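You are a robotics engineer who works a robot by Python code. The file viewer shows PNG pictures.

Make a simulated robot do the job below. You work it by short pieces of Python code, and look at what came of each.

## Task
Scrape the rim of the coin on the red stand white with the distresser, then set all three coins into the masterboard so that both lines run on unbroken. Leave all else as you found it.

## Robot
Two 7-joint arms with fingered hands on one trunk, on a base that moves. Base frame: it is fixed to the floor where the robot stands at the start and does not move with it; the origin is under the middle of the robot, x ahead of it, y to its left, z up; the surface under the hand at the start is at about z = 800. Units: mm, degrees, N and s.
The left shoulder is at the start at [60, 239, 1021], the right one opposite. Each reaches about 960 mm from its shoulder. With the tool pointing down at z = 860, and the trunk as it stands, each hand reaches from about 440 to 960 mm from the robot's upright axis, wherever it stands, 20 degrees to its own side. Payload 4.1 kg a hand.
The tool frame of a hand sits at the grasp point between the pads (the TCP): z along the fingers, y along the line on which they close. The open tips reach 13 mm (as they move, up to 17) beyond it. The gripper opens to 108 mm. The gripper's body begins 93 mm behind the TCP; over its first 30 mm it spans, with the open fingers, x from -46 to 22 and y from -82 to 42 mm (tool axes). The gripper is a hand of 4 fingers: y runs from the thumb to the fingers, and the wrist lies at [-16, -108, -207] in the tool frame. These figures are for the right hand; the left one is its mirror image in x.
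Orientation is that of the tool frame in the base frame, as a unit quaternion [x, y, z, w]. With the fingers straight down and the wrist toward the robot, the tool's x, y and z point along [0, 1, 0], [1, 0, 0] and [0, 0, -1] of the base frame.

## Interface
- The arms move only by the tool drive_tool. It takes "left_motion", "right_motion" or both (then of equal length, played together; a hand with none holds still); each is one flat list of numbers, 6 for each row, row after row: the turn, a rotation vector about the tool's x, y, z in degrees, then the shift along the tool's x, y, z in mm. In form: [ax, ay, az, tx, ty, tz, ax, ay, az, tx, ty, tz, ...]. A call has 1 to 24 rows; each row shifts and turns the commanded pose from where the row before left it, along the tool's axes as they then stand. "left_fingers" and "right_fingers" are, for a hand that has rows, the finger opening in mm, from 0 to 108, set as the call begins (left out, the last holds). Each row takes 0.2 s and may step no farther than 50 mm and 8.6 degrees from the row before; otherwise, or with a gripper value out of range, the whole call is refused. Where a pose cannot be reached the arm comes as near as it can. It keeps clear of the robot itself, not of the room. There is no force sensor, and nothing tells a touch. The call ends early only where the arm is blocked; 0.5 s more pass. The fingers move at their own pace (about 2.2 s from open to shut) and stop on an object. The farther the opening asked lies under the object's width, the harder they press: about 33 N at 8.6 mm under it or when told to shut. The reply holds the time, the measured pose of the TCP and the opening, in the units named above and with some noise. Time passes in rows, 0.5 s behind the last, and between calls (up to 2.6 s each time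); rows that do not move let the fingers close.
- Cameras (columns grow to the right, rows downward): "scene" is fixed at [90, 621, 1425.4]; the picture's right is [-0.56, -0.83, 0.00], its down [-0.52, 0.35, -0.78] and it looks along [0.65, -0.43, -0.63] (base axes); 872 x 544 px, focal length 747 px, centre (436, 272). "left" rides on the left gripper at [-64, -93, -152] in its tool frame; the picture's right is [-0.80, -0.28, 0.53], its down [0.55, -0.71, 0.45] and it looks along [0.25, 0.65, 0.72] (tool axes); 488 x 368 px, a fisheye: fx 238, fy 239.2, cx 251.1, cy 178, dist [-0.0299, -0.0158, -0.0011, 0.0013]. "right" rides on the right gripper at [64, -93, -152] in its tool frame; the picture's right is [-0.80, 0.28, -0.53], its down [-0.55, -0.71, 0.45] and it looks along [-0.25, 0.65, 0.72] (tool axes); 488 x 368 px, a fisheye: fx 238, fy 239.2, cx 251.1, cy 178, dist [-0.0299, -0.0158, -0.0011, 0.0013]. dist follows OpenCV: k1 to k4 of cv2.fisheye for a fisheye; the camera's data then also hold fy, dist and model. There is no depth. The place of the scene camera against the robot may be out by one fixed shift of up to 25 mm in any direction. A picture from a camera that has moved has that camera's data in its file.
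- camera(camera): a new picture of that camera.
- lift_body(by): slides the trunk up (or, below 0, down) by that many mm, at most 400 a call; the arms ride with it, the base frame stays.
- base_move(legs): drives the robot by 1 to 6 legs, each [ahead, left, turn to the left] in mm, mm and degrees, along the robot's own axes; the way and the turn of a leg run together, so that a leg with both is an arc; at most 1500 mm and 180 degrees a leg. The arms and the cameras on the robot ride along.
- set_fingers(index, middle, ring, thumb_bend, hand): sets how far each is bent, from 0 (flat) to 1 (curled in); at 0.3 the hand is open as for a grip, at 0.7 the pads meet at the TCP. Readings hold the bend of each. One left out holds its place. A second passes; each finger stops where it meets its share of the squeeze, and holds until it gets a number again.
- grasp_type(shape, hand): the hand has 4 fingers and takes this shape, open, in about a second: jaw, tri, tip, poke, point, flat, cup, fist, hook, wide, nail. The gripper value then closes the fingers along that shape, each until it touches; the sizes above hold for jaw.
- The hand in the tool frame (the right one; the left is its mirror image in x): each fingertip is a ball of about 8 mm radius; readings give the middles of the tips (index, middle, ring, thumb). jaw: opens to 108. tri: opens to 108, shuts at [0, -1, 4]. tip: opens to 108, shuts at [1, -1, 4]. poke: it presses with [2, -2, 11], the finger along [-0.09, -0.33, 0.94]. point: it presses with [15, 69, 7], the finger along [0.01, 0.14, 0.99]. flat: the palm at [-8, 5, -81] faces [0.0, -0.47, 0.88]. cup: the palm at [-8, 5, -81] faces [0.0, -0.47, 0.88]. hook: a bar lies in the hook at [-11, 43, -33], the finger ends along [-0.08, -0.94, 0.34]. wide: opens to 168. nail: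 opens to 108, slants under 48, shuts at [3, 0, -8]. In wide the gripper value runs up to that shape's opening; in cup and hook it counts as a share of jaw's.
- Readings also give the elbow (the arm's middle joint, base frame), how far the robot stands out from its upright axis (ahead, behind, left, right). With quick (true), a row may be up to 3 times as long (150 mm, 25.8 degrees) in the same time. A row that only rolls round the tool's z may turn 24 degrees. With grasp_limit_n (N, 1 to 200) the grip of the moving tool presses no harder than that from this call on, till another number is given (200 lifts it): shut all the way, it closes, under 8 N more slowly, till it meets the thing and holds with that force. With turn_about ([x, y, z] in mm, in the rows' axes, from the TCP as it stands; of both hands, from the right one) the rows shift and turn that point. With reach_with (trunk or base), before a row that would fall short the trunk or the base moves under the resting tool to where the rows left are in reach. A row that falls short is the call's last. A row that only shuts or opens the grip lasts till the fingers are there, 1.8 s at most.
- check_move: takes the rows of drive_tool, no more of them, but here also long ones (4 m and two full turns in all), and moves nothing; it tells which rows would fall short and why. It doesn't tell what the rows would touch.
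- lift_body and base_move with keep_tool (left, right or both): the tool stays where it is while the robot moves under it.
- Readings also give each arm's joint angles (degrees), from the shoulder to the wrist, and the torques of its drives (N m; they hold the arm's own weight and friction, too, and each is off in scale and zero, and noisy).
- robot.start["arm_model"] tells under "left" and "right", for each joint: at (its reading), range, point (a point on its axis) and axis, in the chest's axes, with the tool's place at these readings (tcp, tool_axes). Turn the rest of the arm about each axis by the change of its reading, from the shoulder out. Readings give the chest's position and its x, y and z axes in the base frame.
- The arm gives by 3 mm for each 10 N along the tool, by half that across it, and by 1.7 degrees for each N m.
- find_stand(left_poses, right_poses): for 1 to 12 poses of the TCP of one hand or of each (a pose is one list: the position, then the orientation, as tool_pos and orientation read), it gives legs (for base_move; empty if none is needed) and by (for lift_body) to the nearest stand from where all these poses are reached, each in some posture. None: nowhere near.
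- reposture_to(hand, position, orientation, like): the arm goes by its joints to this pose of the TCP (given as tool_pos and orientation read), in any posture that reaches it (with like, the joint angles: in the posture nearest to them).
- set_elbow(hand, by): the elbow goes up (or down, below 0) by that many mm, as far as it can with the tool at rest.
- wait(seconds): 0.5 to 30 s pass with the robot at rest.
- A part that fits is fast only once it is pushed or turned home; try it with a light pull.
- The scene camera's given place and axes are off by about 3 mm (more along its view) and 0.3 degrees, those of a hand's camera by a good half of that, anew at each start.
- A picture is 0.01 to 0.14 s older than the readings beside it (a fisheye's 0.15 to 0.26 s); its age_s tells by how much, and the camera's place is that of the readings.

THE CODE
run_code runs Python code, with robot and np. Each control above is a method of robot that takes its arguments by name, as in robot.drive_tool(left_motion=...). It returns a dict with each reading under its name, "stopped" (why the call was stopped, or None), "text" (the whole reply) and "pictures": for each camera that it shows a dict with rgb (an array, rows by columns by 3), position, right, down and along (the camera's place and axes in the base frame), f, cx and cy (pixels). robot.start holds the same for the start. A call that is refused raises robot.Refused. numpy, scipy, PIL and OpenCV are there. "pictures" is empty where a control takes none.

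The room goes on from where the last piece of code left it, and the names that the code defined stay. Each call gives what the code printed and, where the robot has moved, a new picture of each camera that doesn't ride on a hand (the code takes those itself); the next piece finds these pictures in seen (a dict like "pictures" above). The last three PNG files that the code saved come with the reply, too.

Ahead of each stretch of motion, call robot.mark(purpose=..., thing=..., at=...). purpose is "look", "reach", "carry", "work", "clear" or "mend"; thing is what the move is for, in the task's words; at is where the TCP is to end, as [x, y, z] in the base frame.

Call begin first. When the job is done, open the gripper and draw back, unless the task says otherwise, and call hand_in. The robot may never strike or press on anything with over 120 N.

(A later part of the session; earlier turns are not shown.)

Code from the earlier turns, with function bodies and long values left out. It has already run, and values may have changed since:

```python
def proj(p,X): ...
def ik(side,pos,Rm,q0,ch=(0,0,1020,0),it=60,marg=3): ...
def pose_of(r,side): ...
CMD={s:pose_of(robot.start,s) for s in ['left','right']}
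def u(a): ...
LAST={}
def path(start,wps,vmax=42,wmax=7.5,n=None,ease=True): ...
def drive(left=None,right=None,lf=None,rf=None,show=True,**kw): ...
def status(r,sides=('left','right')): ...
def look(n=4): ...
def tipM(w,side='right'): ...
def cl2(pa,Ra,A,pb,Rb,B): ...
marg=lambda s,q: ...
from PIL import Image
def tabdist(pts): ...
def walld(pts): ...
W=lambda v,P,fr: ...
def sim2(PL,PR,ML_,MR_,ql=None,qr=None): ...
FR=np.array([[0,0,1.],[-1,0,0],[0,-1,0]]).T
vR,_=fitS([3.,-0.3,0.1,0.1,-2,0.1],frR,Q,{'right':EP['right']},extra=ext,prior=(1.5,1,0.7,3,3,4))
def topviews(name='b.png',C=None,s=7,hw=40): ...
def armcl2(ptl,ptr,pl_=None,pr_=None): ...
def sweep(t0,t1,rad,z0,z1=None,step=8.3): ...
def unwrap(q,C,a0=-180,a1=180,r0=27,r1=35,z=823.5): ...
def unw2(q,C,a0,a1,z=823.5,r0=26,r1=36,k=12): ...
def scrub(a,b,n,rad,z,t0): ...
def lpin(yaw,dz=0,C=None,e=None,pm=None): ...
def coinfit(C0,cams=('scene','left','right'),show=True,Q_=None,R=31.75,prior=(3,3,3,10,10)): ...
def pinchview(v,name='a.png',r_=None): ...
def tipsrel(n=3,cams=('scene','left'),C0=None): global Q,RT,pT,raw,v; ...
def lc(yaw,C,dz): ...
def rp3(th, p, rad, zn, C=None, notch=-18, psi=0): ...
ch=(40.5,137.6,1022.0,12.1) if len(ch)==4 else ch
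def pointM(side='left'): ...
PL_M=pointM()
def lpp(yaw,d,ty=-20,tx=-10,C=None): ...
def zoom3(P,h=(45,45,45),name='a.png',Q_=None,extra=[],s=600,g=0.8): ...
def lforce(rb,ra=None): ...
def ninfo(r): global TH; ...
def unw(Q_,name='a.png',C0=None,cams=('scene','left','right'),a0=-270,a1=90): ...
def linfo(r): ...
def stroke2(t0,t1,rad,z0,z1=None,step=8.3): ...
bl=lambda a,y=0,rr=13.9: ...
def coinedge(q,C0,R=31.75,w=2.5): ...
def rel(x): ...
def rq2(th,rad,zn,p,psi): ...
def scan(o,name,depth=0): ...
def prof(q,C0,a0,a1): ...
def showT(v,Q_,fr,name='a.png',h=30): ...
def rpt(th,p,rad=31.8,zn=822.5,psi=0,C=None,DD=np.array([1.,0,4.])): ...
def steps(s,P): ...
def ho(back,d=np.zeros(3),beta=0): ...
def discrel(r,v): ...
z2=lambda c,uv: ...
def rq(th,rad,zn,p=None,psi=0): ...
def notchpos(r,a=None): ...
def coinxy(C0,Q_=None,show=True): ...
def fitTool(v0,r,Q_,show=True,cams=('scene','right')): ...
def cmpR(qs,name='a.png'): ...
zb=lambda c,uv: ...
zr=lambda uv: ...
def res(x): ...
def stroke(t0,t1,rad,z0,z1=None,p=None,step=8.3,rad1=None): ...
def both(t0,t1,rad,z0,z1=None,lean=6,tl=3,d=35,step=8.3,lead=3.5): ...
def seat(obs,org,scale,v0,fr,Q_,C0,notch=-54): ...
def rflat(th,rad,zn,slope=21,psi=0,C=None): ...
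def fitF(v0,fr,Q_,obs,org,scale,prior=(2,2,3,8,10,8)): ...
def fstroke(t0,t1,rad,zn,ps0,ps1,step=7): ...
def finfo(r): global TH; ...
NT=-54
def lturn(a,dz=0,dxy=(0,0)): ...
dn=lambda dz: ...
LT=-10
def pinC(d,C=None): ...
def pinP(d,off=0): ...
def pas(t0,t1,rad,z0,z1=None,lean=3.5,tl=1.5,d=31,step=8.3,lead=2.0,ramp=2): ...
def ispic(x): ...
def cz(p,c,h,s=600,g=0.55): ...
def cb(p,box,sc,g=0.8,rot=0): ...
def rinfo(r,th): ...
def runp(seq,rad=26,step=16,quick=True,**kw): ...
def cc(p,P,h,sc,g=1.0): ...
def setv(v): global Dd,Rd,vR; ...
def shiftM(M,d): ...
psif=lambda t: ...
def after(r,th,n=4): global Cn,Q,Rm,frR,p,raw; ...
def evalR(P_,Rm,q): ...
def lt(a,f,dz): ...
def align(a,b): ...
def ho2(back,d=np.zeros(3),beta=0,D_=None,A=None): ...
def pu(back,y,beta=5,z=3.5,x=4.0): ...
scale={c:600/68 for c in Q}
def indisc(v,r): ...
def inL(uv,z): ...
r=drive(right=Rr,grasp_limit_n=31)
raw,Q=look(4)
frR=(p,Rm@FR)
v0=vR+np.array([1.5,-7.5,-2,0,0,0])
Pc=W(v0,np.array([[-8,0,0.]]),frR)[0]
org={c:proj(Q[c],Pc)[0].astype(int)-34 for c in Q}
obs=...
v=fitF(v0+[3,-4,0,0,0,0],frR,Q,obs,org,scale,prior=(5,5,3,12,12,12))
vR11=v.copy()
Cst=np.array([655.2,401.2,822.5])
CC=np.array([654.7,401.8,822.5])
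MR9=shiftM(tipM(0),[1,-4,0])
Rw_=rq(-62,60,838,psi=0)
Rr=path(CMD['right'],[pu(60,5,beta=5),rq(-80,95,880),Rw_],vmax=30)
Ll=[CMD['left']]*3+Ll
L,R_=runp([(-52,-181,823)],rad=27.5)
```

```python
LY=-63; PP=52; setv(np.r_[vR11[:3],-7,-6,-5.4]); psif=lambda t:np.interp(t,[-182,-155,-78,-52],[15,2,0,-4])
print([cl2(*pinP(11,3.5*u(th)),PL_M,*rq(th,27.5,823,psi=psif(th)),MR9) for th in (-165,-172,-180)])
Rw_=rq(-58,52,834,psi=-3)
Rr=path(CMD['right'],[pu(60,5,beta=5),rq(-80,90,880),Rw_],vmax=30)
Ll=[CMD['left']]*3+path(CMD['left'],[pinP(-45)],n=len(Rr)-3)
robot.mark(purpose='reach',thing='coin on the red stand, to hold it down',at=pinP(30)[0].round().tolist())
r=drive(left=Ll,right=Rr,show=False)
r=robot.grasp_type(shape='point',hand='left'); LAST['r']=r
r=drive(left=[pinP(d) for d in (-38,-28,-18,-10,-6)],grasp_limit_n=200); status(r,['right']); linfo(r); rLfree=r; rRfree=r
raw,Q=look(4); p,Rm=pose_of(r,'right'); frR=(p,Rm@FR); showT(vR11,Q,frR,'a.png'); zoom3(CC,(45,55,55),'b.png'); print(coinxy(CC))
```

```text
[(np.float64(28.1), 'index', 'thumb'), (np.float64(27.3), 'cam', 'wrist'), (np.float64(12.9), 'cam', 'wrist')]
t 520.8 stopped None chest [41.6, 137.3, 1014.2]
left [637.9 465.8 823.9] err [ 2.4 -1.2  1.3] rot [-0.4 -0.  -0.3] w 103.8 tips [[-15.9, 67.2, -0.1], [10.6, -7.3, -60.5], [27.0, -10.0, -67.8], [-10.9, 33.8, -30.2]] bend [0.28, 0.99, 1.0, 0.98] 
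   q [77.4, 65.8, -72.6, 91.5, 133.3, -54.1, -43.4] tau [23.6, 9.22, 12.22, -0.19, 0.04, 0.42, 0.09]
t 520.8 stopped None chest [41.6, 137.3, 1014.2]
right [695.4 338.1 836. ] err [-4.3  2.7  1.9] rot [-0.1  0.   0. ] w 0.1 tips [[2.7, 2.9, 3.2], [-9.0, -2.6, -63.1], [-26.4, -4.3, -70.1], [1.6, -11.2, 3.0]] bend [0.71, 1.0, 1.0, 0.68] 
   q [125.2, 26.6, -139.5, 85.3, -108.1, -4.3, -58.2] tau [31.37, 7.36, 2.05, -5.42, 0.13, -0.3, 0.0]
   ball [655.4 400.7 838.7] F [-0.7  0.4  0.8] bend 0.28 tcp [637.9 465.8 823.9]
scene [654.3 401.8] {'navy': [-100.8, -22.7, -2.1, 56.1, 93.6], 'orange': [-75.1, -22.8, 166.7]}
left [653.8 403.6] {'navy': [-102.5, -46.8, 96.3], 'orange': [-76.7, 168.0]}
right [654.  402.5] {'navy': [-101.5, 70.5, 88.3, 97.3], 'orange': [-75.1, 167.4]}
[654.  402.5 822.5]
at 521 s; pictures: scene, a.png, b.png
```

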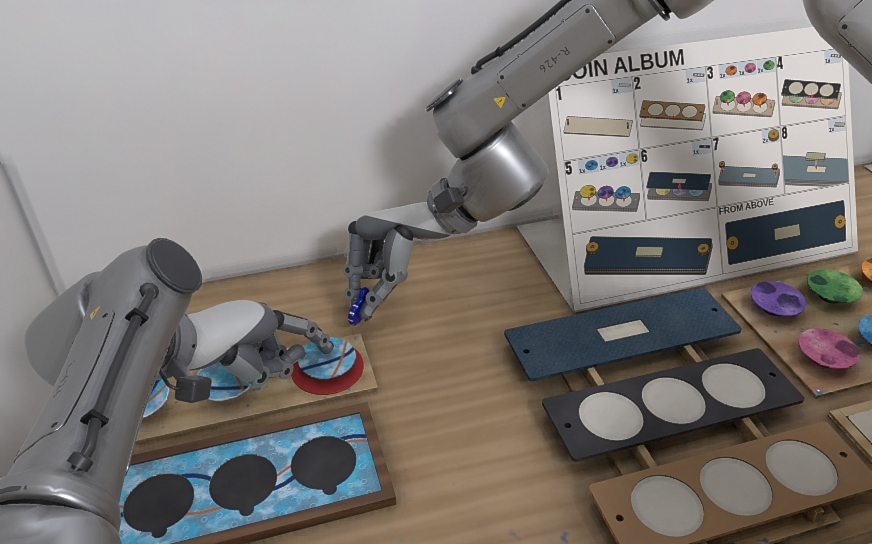

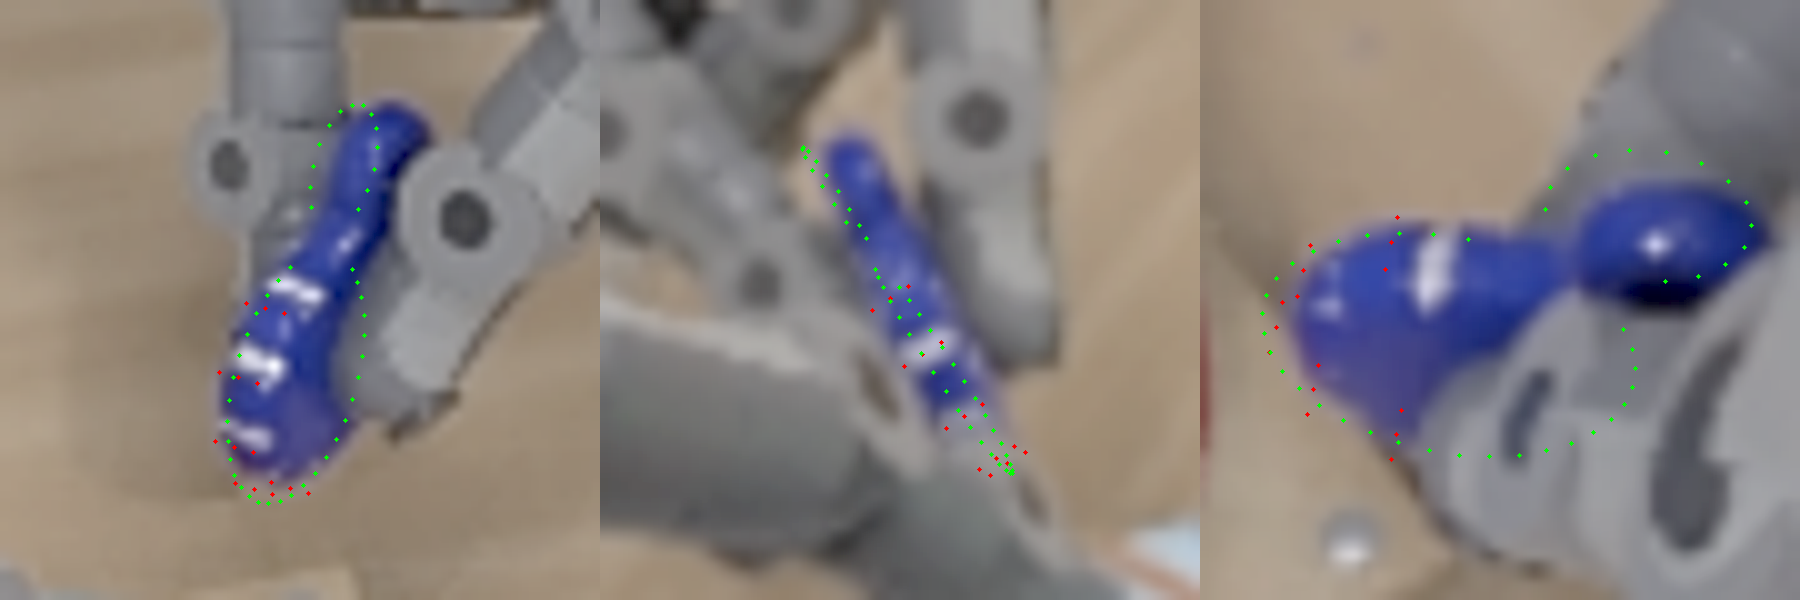

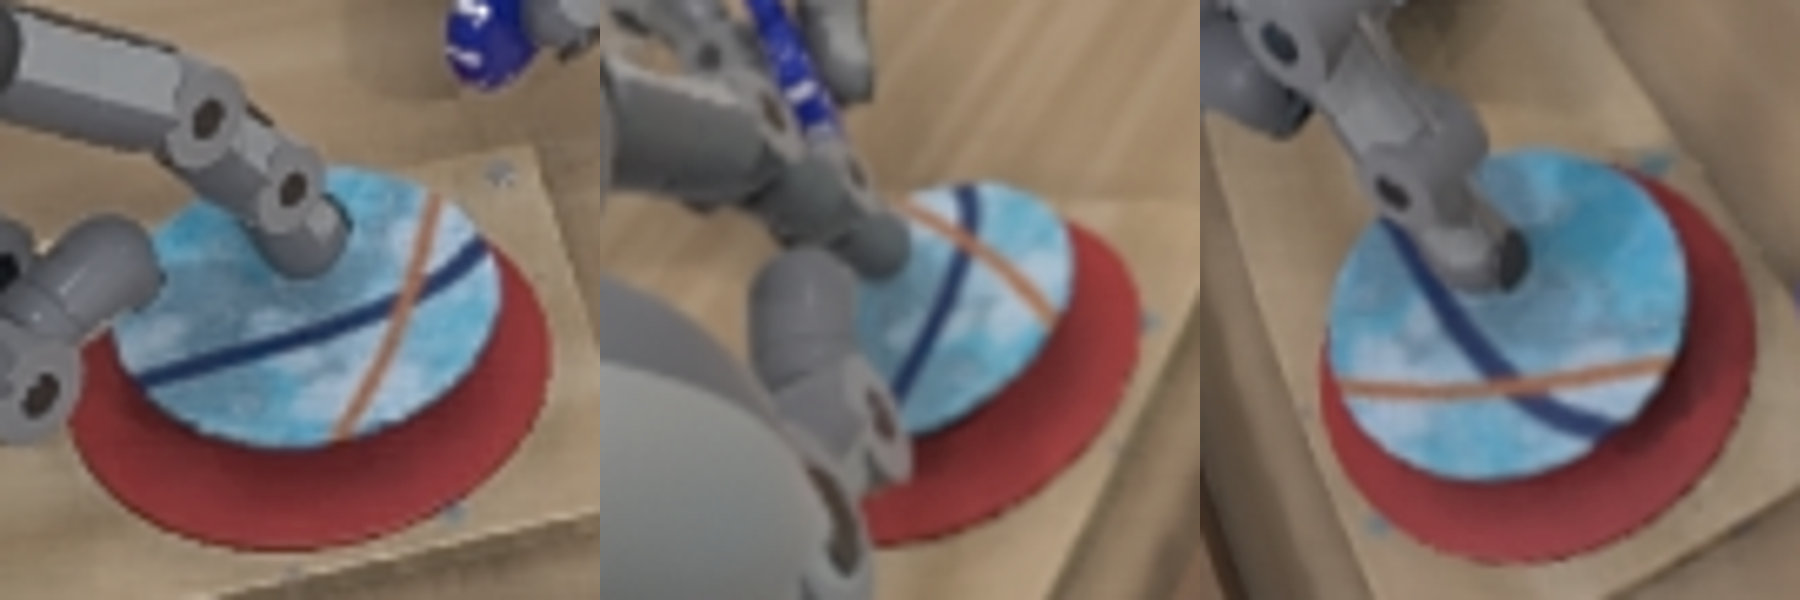

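```python
Pc=W(vR11,np.array([[-8,0,0.]]),frR)[0]
org={c:proj(Q[c],Pc)[0].astype(int)-30 for c in Q}; scale={c:10 for c in Q}
obs={'scene':[(bl(-126),(298,290)),(bl(-90),(257,363)),(bl(-54),(245,433)),(np.array([-31,-2,0.]),(395,117))],
     'left':[(bl(-126),(298,272)),(bl(-90),(328,347)),(np.array([-31,-2,0.]),(248,150))],
     'right':[(bl(-126,-2.6),(238,238)),(bl(-126,2.6),(228,305)),(bl(-90,0.5),(128,295))]}
v=fitF(vR11,frR,Q,obs,org,scale,prior=(2,2,2,8,8,5)); print(indisc(v,r)); vR12=v.copy(); showT(v,Q,frR,'a.png')
r=drive(left=[pinP(d) for d in (-2,2,6,11,16,21,26,30)]); linfo(r)
```

```text
[  6.4  -6.6   5.1  -8.   -4.3 -11.9  -0.1  -0.2   0.2   0.7   0.1   0.2] [1.2 0.9 1.3 4.5 2.3 2.3] rms 0.85
[[-4.6  4.1 -7.2]
 [-3.8  3.3  6.9]]
t 522.9 stopped None chest [39.1, 137.4, 1019.5]
left [635.5 471.1 801.5] err [ 2.2  0.3 14.9] rot [-3.5 -1.7 -0. ] w 0.0 tips [[-18.4, 76.8, -5.2], [10.3, -6.7, -60.8], [27.0, -10.0, -67.8], [-11.2, 33.6, -28.7]] bend [0.21, 0.99, 1.0, 0.98] 
   q [72.8, 65.3, -70.7, 89.7, 135.7, -52.5, -49.0] tau [11.33, 1.41, 2.27, 1.37, -2.28, -1.09, -0.24]
   ball [655.4 399.2 828. ] F [  3.   -6.8 -24.4] bend 0.21 tcp [635.5 471.1 801.5]
at 523 s; pictures: scene, a.png
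```

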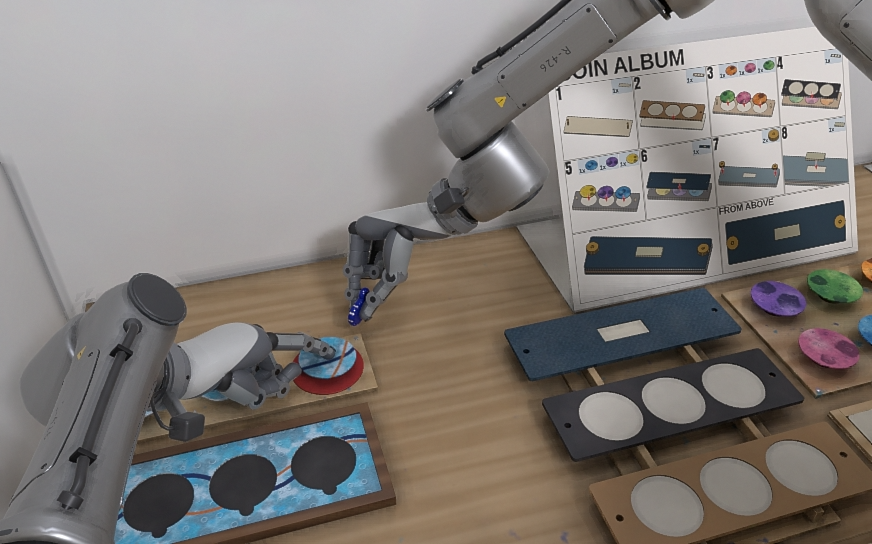

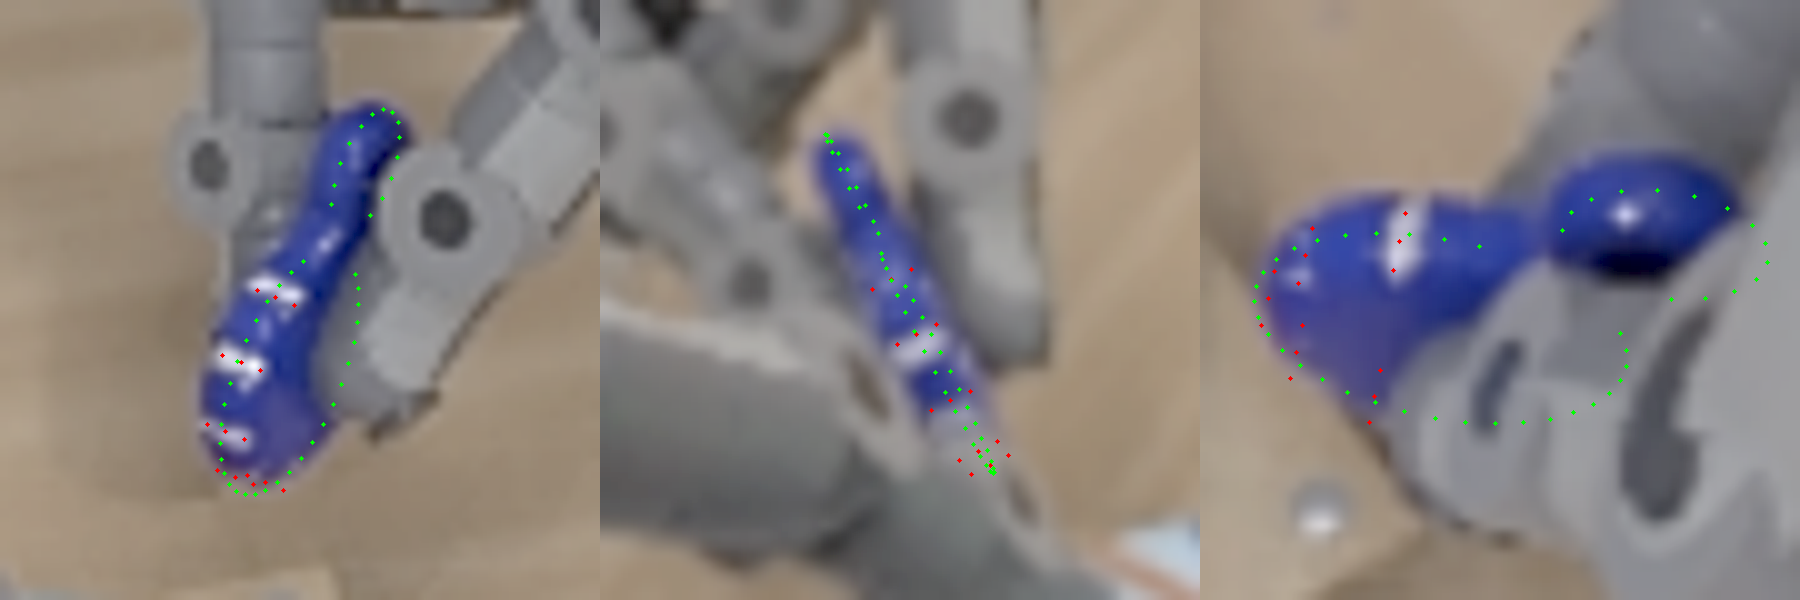

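```python
def knuck(r):
    pl,Rl=pose_of(r,'left'); A=pl+PL_M[1][:,:3]@Rl.T; rr=PL_M[1][:,3]; CM=np.array([688,507.3])
    dxy=np.maximum(np.linalg.norm(A[:,:2]-CM,axis=1)-31.8,0); d=np.hypot(dxy,np.maximum(A[:,2]-823.5,0))-rr; k=d.argmin(); return round(d[k],1),PL_M[0][k],A[k].round()
print(knuck(r))
raw,Q=look(3); print(coinxy(CC)); CMn=coinxy(np.array([688,507.3,822.5]))
Image.fromarray(np.hstack([Q['left']['rgb'],Q['right']['rgb']])).resize((1854,699),Image.BICUBIC).save('h.png')
zoom3(np.array([675,470,825.]),(70,80,80),'b.png')
```

```text
(np.float64(3.7), 'curl', array([663., 494., 837.]))
scene [654.5 401.3] {'navy': [-100.6, 18.7, 93.7], 'orange': [-75.1, 18.6, 166.8]}
left [655.8 401.3] {'navy': [-101.7, -64.1, -40.2, 62.6], 'orange': [-77.0, 168.0]}
right [654.6 400.6] {'navy': [-101.4], 'orange': [-75.3, 167.1]}
[654.6 401.3 822.5]
scene [685.7 506.3] {'navy': [-97.3, 103.8], 'orange': [49.4, 84.9]}
left [688.  507.5] {'navy': [-170.5, -161.8, -44.8, 73.5], 'orange': [-154.9, -38.0]}
right [687.8 506.8] {'navy': [79.2, 105.7], 'orange': [-22.2, 91.3]}
at 523 s; pictures: h.png, b.png
```

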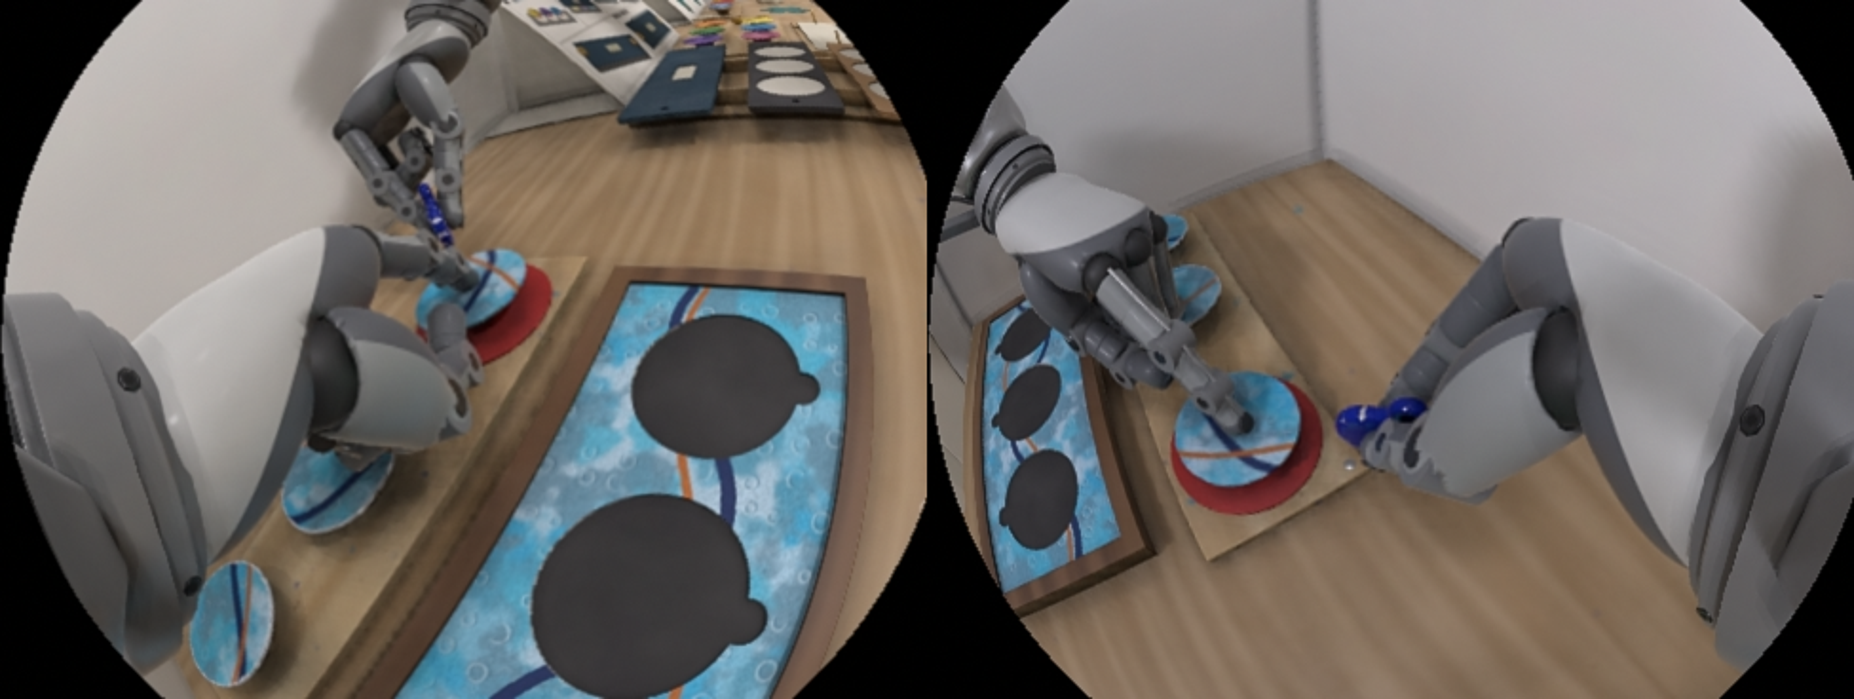

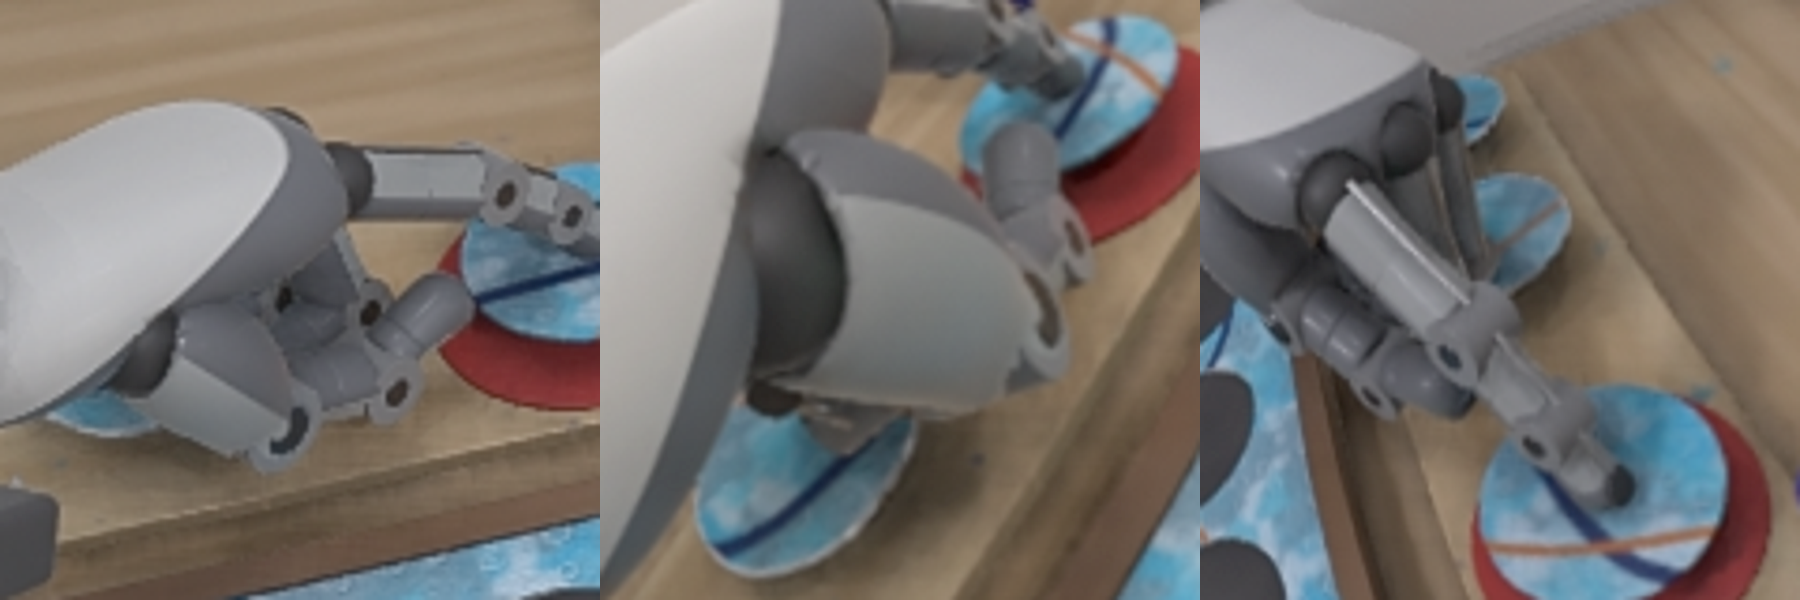

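```python
setv(vR12); CC=np.array([654.7,401.3,822.5]); PP=53
eRt=lambda t:np.array([np.interp(t,[-181,-95,-54],a) for a in ([-1.8,-3.2,-4.3],[0,1.2,2.7],[1.5,1.5,1.8])])
def rq(th,rad,zn,p=None,psi=0):
    P_,R_=rp3(th,PP if p is None else p,rad,zn,notch=NT,psi=psi); return P_-eRt(th),R_
def rinfo(r,th):
    p,Rm=pose_of(r,'right'); e=p-CMD['right'][0]-eRt(th); n=W(vR,bl(NT,0,15)[None],(p,Rm@FR))[0]-CC
    print('th',th,'err rad %.1f tan %.1f z %.1f'%(e@u(th),e@u(th+90),e[2]),'notch r %.1f th %.0f z %.1f'%(np.hypot(*n[:2]),np.degrees(np.arctan2(n[1],n[0])),n[2]+822.5),'wrist',r['right_joint torques'][4:],'tips',[r['right_fingertips'][i] for i in (0,3)])
print([cl2(*pinP(13,2*u(th)),PL_M,*rq(th,27.5,824,psi=psif(th)),MR9) for th in (-165,-172,-180)])
Rr=[rq(-55,44,828,psi=-3),rq(-52,36,824.6,psi=-4),rq(-51,32,824.2,psi=-4),rq(-51,30,824.2,psi=-4)]
print(evalR(*Rr[-1],np.array(r['right_joint angles']))[1],steps('right',Rr))
robot.mark(purpose='work',thing='rim of the coin on the red stand',at=Rr[-1][0].round().tolist())
r=drive(right=Rr,show=False); after(r,-51)
```

```text
[(np.float64(27.7), 'index', 'thumb'), (np.float64(23.0), 'cam', 'wrist'), (np.float64(10.5), 'cam', 'wrist')]
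e 0 m 3 hh 42.4 index thumb env 9.0 plank card 148 wall 468 arms 416 (np.float64(8.3), np.float64(9.9))
th -51 err rad 1.2 tan -1.1 z -1.2 notch r 31.3 th -53 z 823.0 wrist [-0.2, 0.19, 0.0] tips [[2.0, 1.7, 3.7], [1.6, -11.2, 3.0]]
scene [654.5 401.4] {'navy': [-100.7, 15.3, 94.4], 'orange': [-75.1, 166.8]}
left [655.9 401.7] {'navy': [-101.7, -63.7, -38.4, 57.7], 'orange': [-77.1, 168.0]}
right [655.1 402.7] {'navy': [-101.7], 'orange': [-75.2, 167.0]}
[655.1 401.7 822.5]
at 525 s; pictures: scene, a.png, b.png
```

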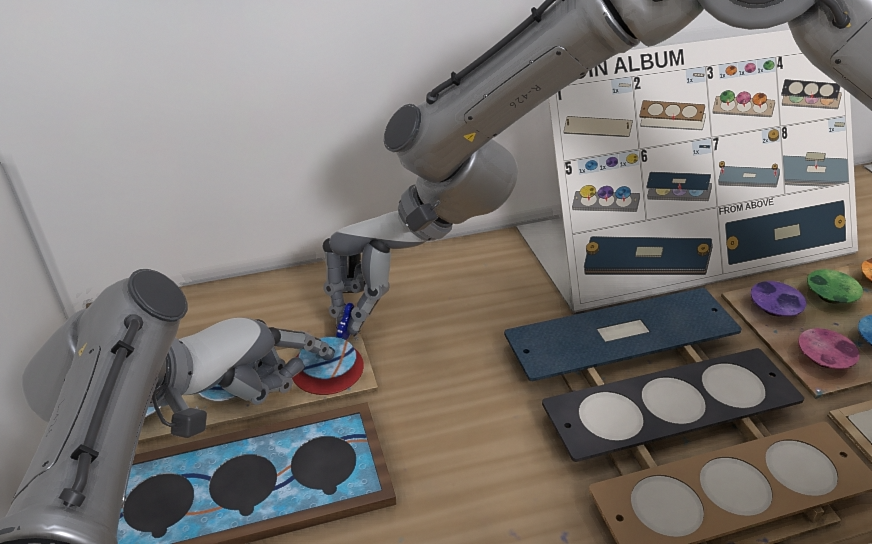

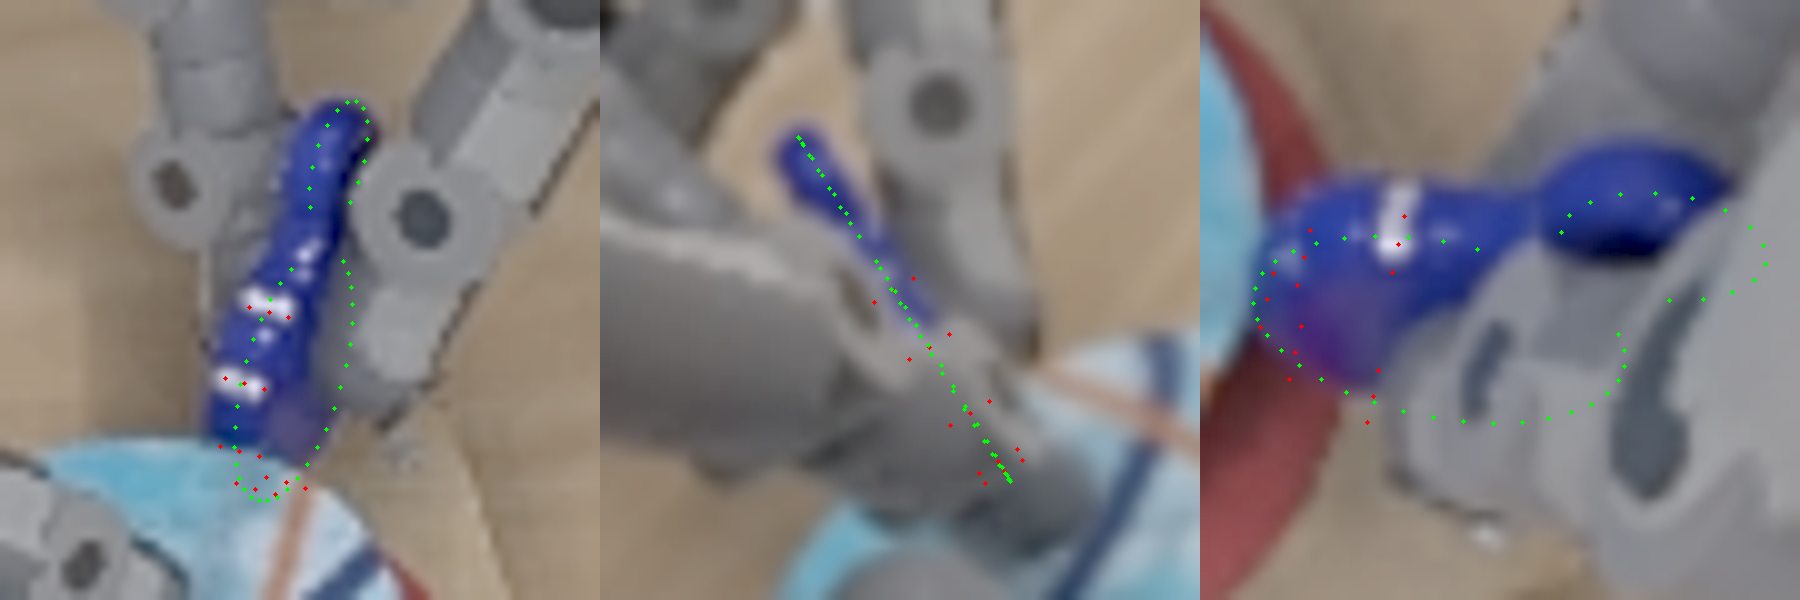

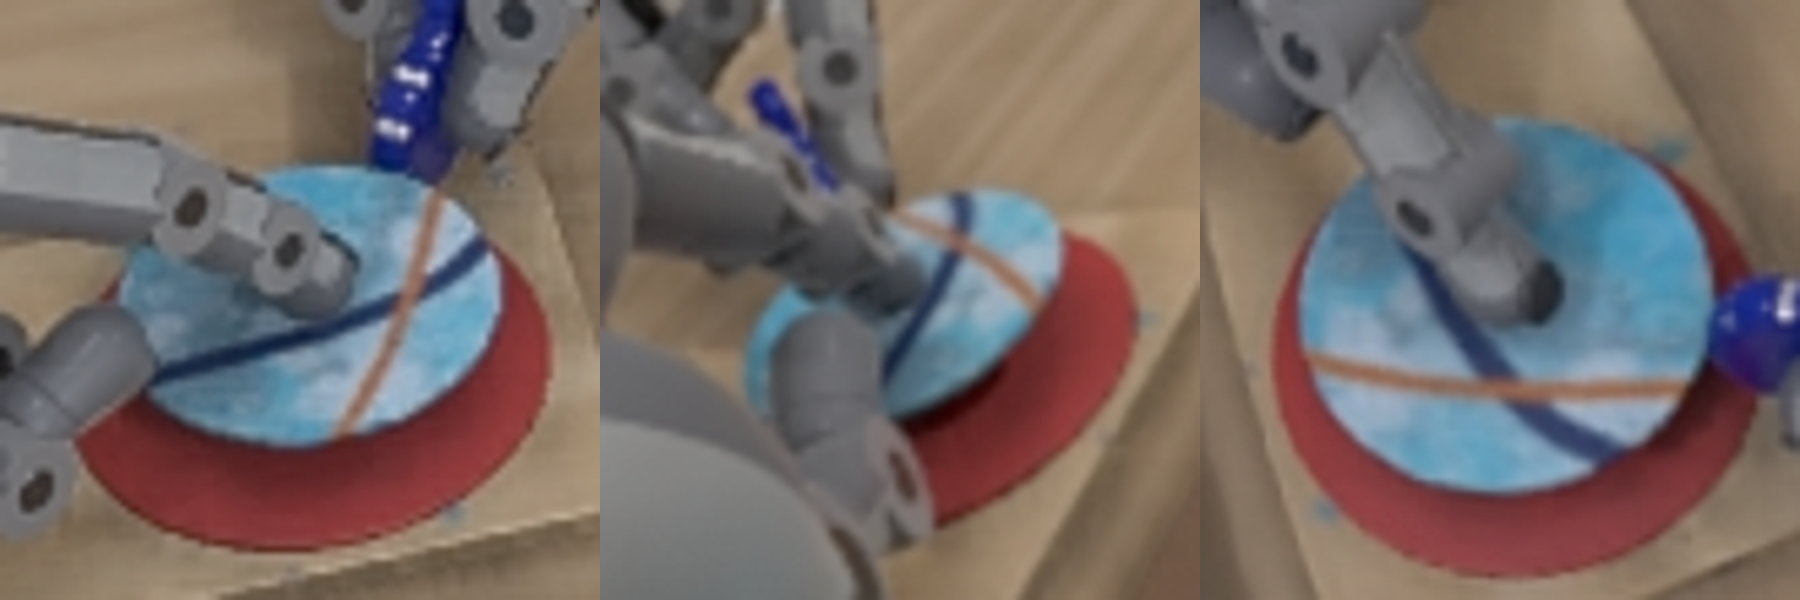

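```python
L,R_=pas(-51,-116,29.0,824.0,lean=1.5,tl=0.5,d=30,lead=1.0)
L=[(CMD['left'][0]+(l[0]-CMD['left'][0])*min(1,(i+1)/3),l[1]) for i,l in enumerate(L)]
r=drive(L,R_,show=False); after(r,-116); linfo(r); print(r['right_joint angles'])
```

```text
th -116 err rad 1.5 tan 0.9 z 1.0 notch r 30.5 th -116 z 824.9 wrist [-0.5, -0.4, 0.04] tips [[3.2, 2.1, 2.8], [-0.5, -12.4, 3.3]]
scene [654.5 401.7] {'navy': [-100.9, 95.3], 'orange': [-75.3, 166.7]}
left [655.4 401.6] {'navy': [-101.7, -40.0, 59.8], 'orange': [-76.6, 167.6]}
right [655.2 402.9] {'navy': [-103.1, 23.1, 93.2], 'orange': [-76.6, 166.2]}
[655.2 401.7 822.5]
   ball [655.4 402.2 827.1] F [  0.9   4.5 -30.7] bend 0.26 tcp [635.1 467.1 806.2]
[133.2, 10.4, -130.5, 88.3, -85.9, 48.0, -25.5]
at 527 s; pictures: scene, a.png, b.png
```

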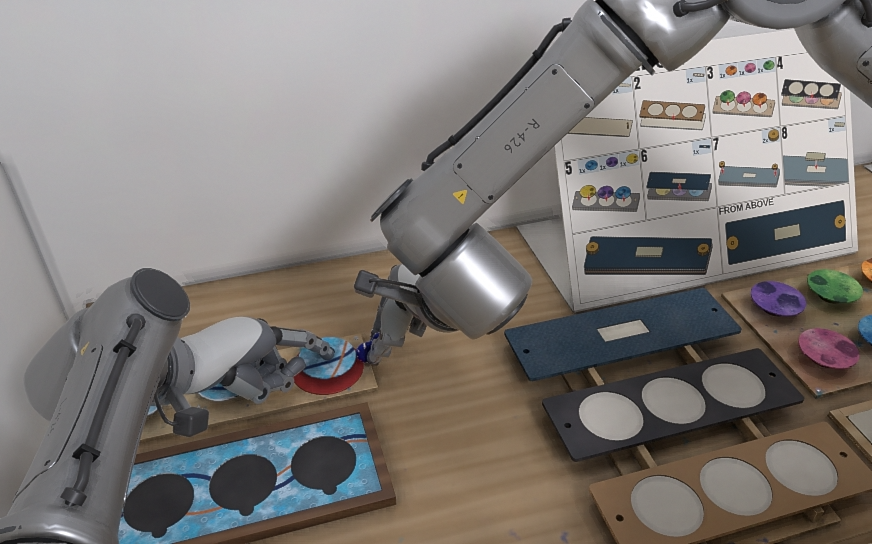

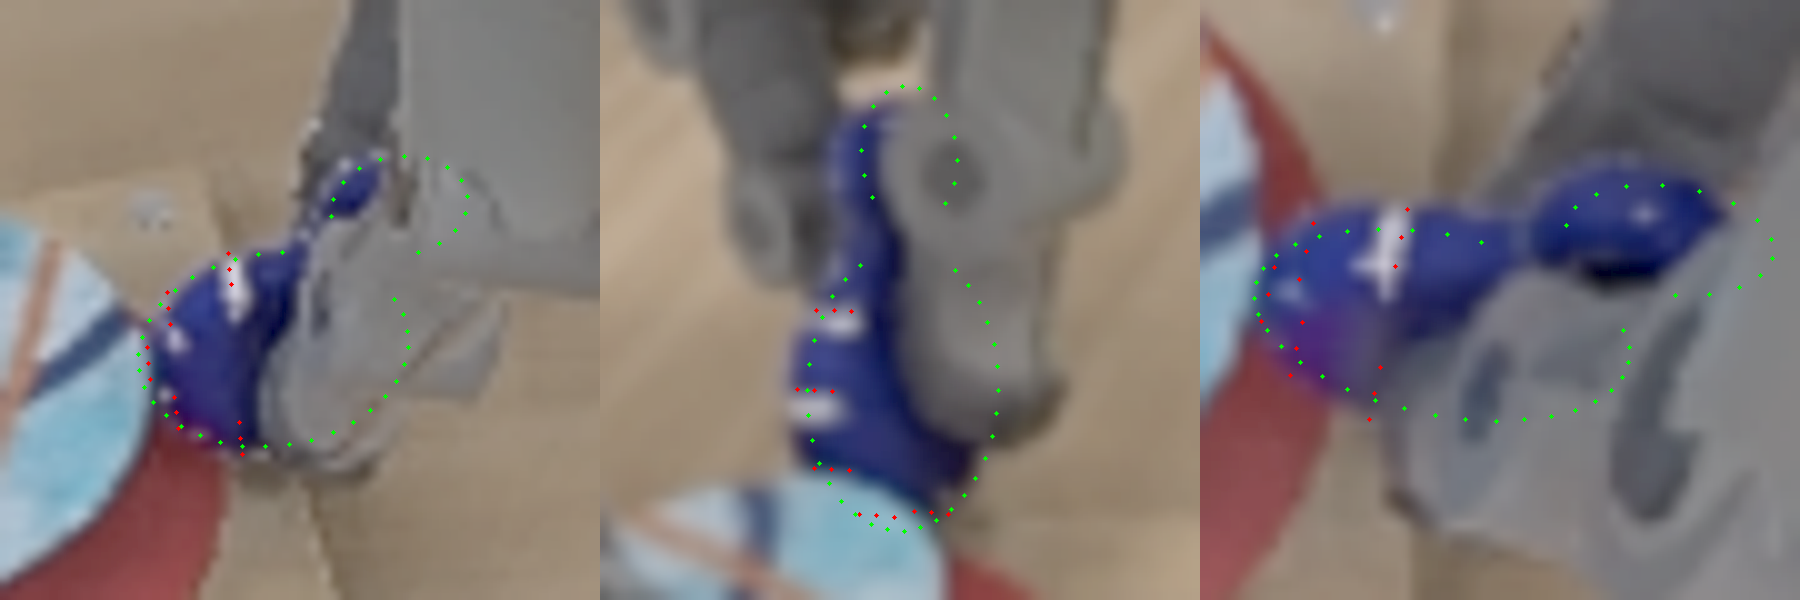

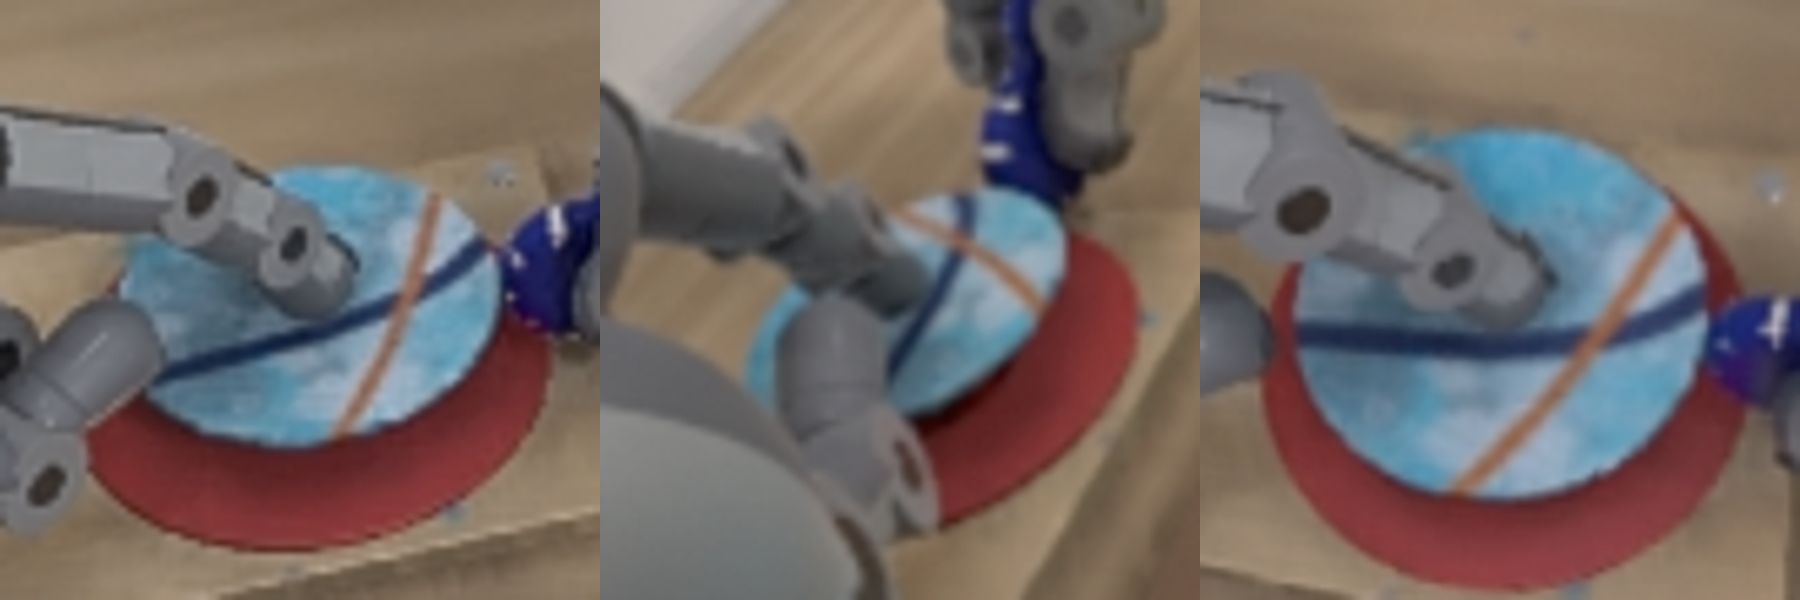

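```python
L,R_=pas(-116,-178,29.0,823.6,lean=1.5,tl=0.5,d=30,lead=1.0,ramp=0)
r=drive(L,R_,show=False); rinfo(r,-178)
L,R_=pas(-178,-51,29.0,823.6,lean=1.5,tl=0.5,d=30,lead=1.0)
r=drive(L,R_,show=False); after(r,-51); linfo(r); print(r['right_joint angles'])
```

```text
th -178 err rad 3.2 tan -1.1 z -1.1 notch r 32.3 th 178 z 822.4 wrist [-0.42, 0.62, 0.13] tips [[3.2, 2.1, 2.8], [-0.5, -12.4, 3.3]]
th -51 err rad 2.5 tan -0.2 z -1.0 notch r 31.5 th -50 z 822.6 wrist [0.73, -1.18, 0.03] tips [[3.6, 0.6, 3.8], [-0.3, -12.4, 3.5]]
scene [654.4 401.8] {'navy': [-100.5, 93.7], 'orange': [-74.9, 166.5]}
left [656.4 400.8] {'navy': [-102.8, -39.3, 54.3], 'orange': [-77.5, 168.2]}
right [655.5 400.9] {'navy': [-101.6, 97.2], 'orange': [-75.2, 167.2]}
[655.5 400.9 822.5]
   ball [655.3 400.3 827.7] F [  0.1   3.7 -31.4] bend 0.26 tcp [636.2 466.7 805.7]
[102.4, 36.7, -106.1, 78.4, -81.6, 24.9, -120.2]
at 533 s; pictures: scene, a.png, b.png
```

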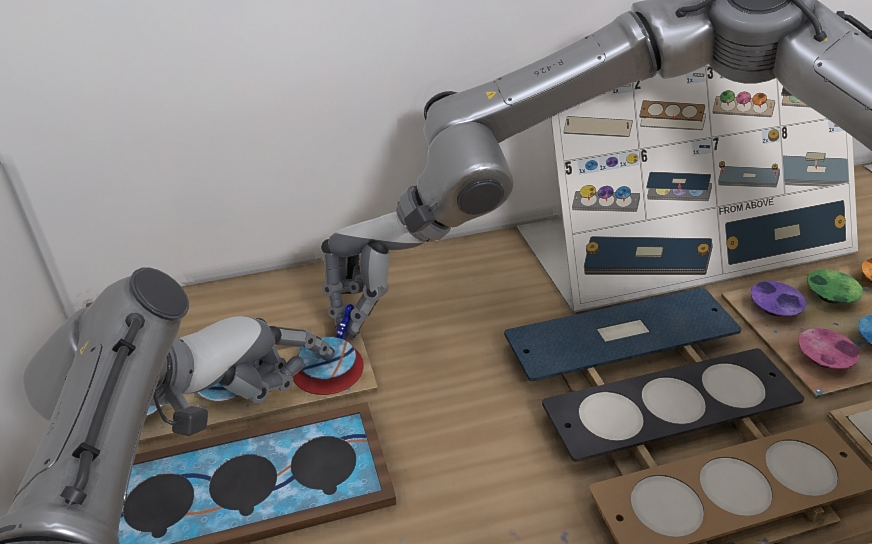

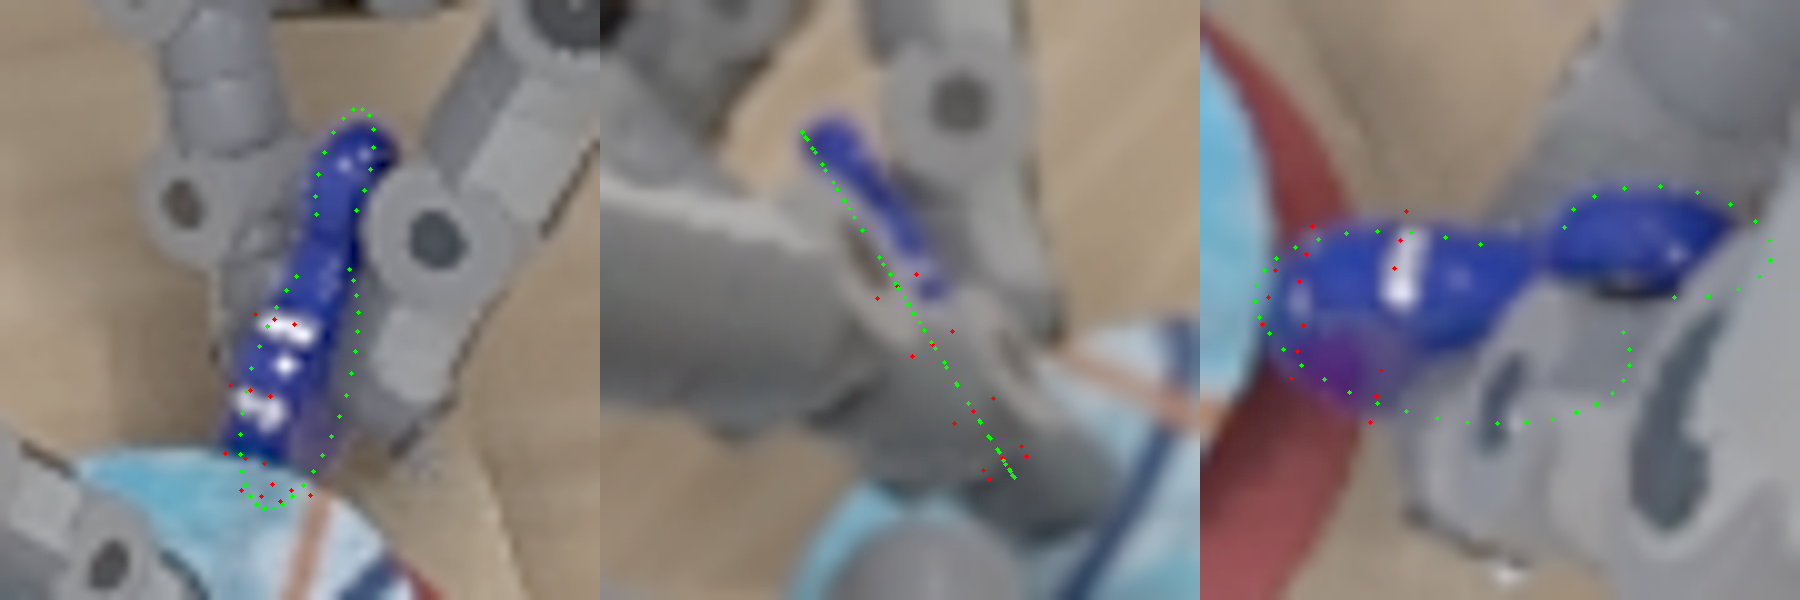

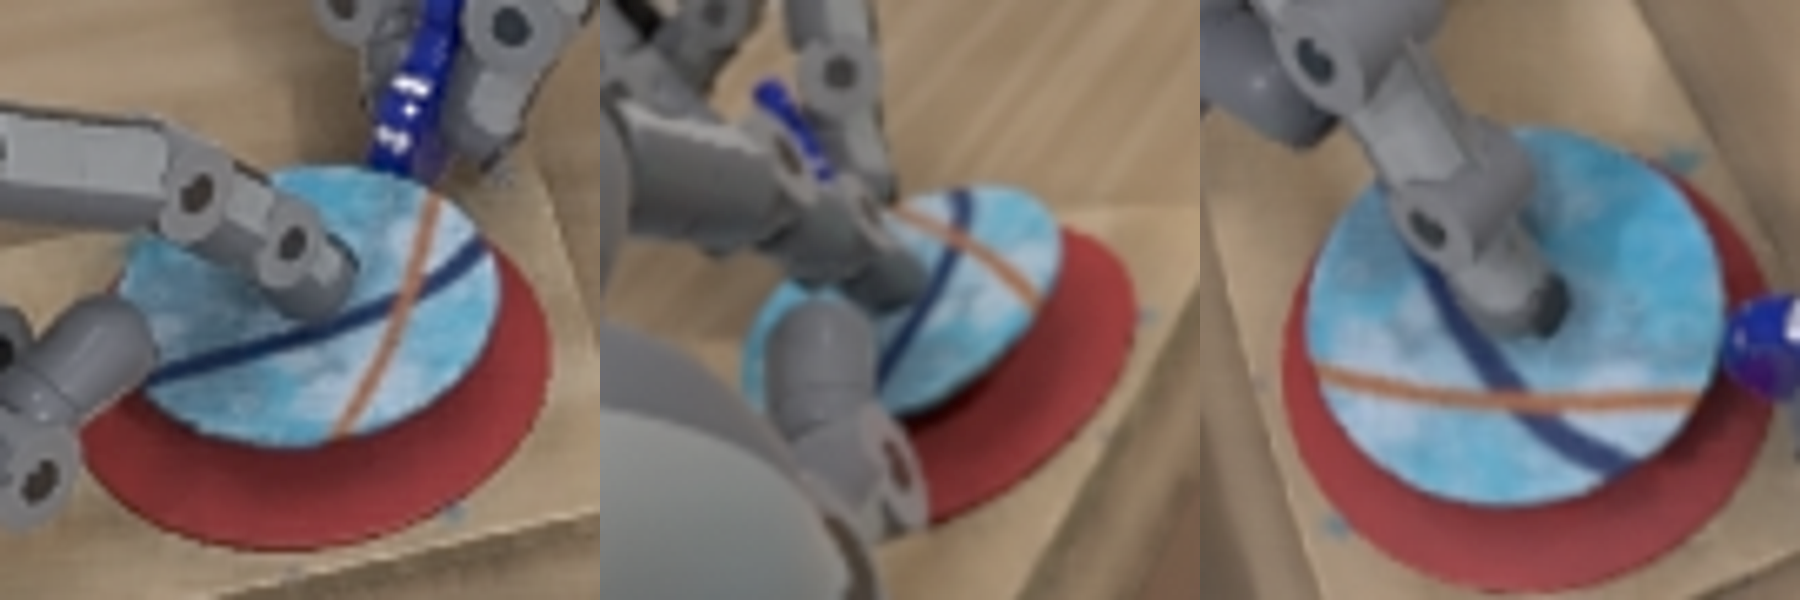

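```python
eRt=lambda t:np.array([np.interp(t,[-181,-95,-54],a) for a in ([-3.8,-3.4,-3.8],[0.5,1.2,2.0],[0.8,1.3,1.0])])
L,R_=runp([(-51,-178,824.6),(-178,-51,824.6)],rad=28.3,lean=2,tl=0.8,d=30,lead=1.2)
r=drive(L[:9],R_[:9],quick=True,show=False); rinfo(r,-178)
r=drive(L[9:],R_[9:],quick=True,show=False); after(r,-51); linfo(r); print(r['right_joint angles'])
```

```text
th -178 err rad 1.9 tan 0.2 z -0.0 notch r 30.3 th -180 z 824.4 wrist [-1.34, -1.08, 0.2] tips [[3.6, 0.6, 3.8], [-0.3, -12.4, 3.5]]
th -51 err rad 1.2 tan 0.4 z -0.6 notch r 29.6 th -48 z 823.9 wrist [1.18, -2.05, 0.18] tips [[3.6, 0.6, 3.8], [-0.3, -12.4, 3.5]]
scene [655.3 403.8] {'navy': [-103.6, 92.1], 'orange': [-78.1, 163.9]}
left [654.5 404.2] {'navy': [-104.8, -40.9, 53.9], 'orange': [-80.2, 165.1]}
right [654.5 405.3] {'navy': [-104.9], 'orange': [-78.4, 164.2]}
[654.5 404.2 822.5]
   ball [656.1 403.8 826.4] F [ -0.5  -1.5 -30.5] bend 0.26 tcp [637.  469.5 805.5]
[102.0, 36.8, -104.7, 78.5, -82.8, 25.9, -119.9]
at 538 s; pictures: scene, a.png, b.png
```

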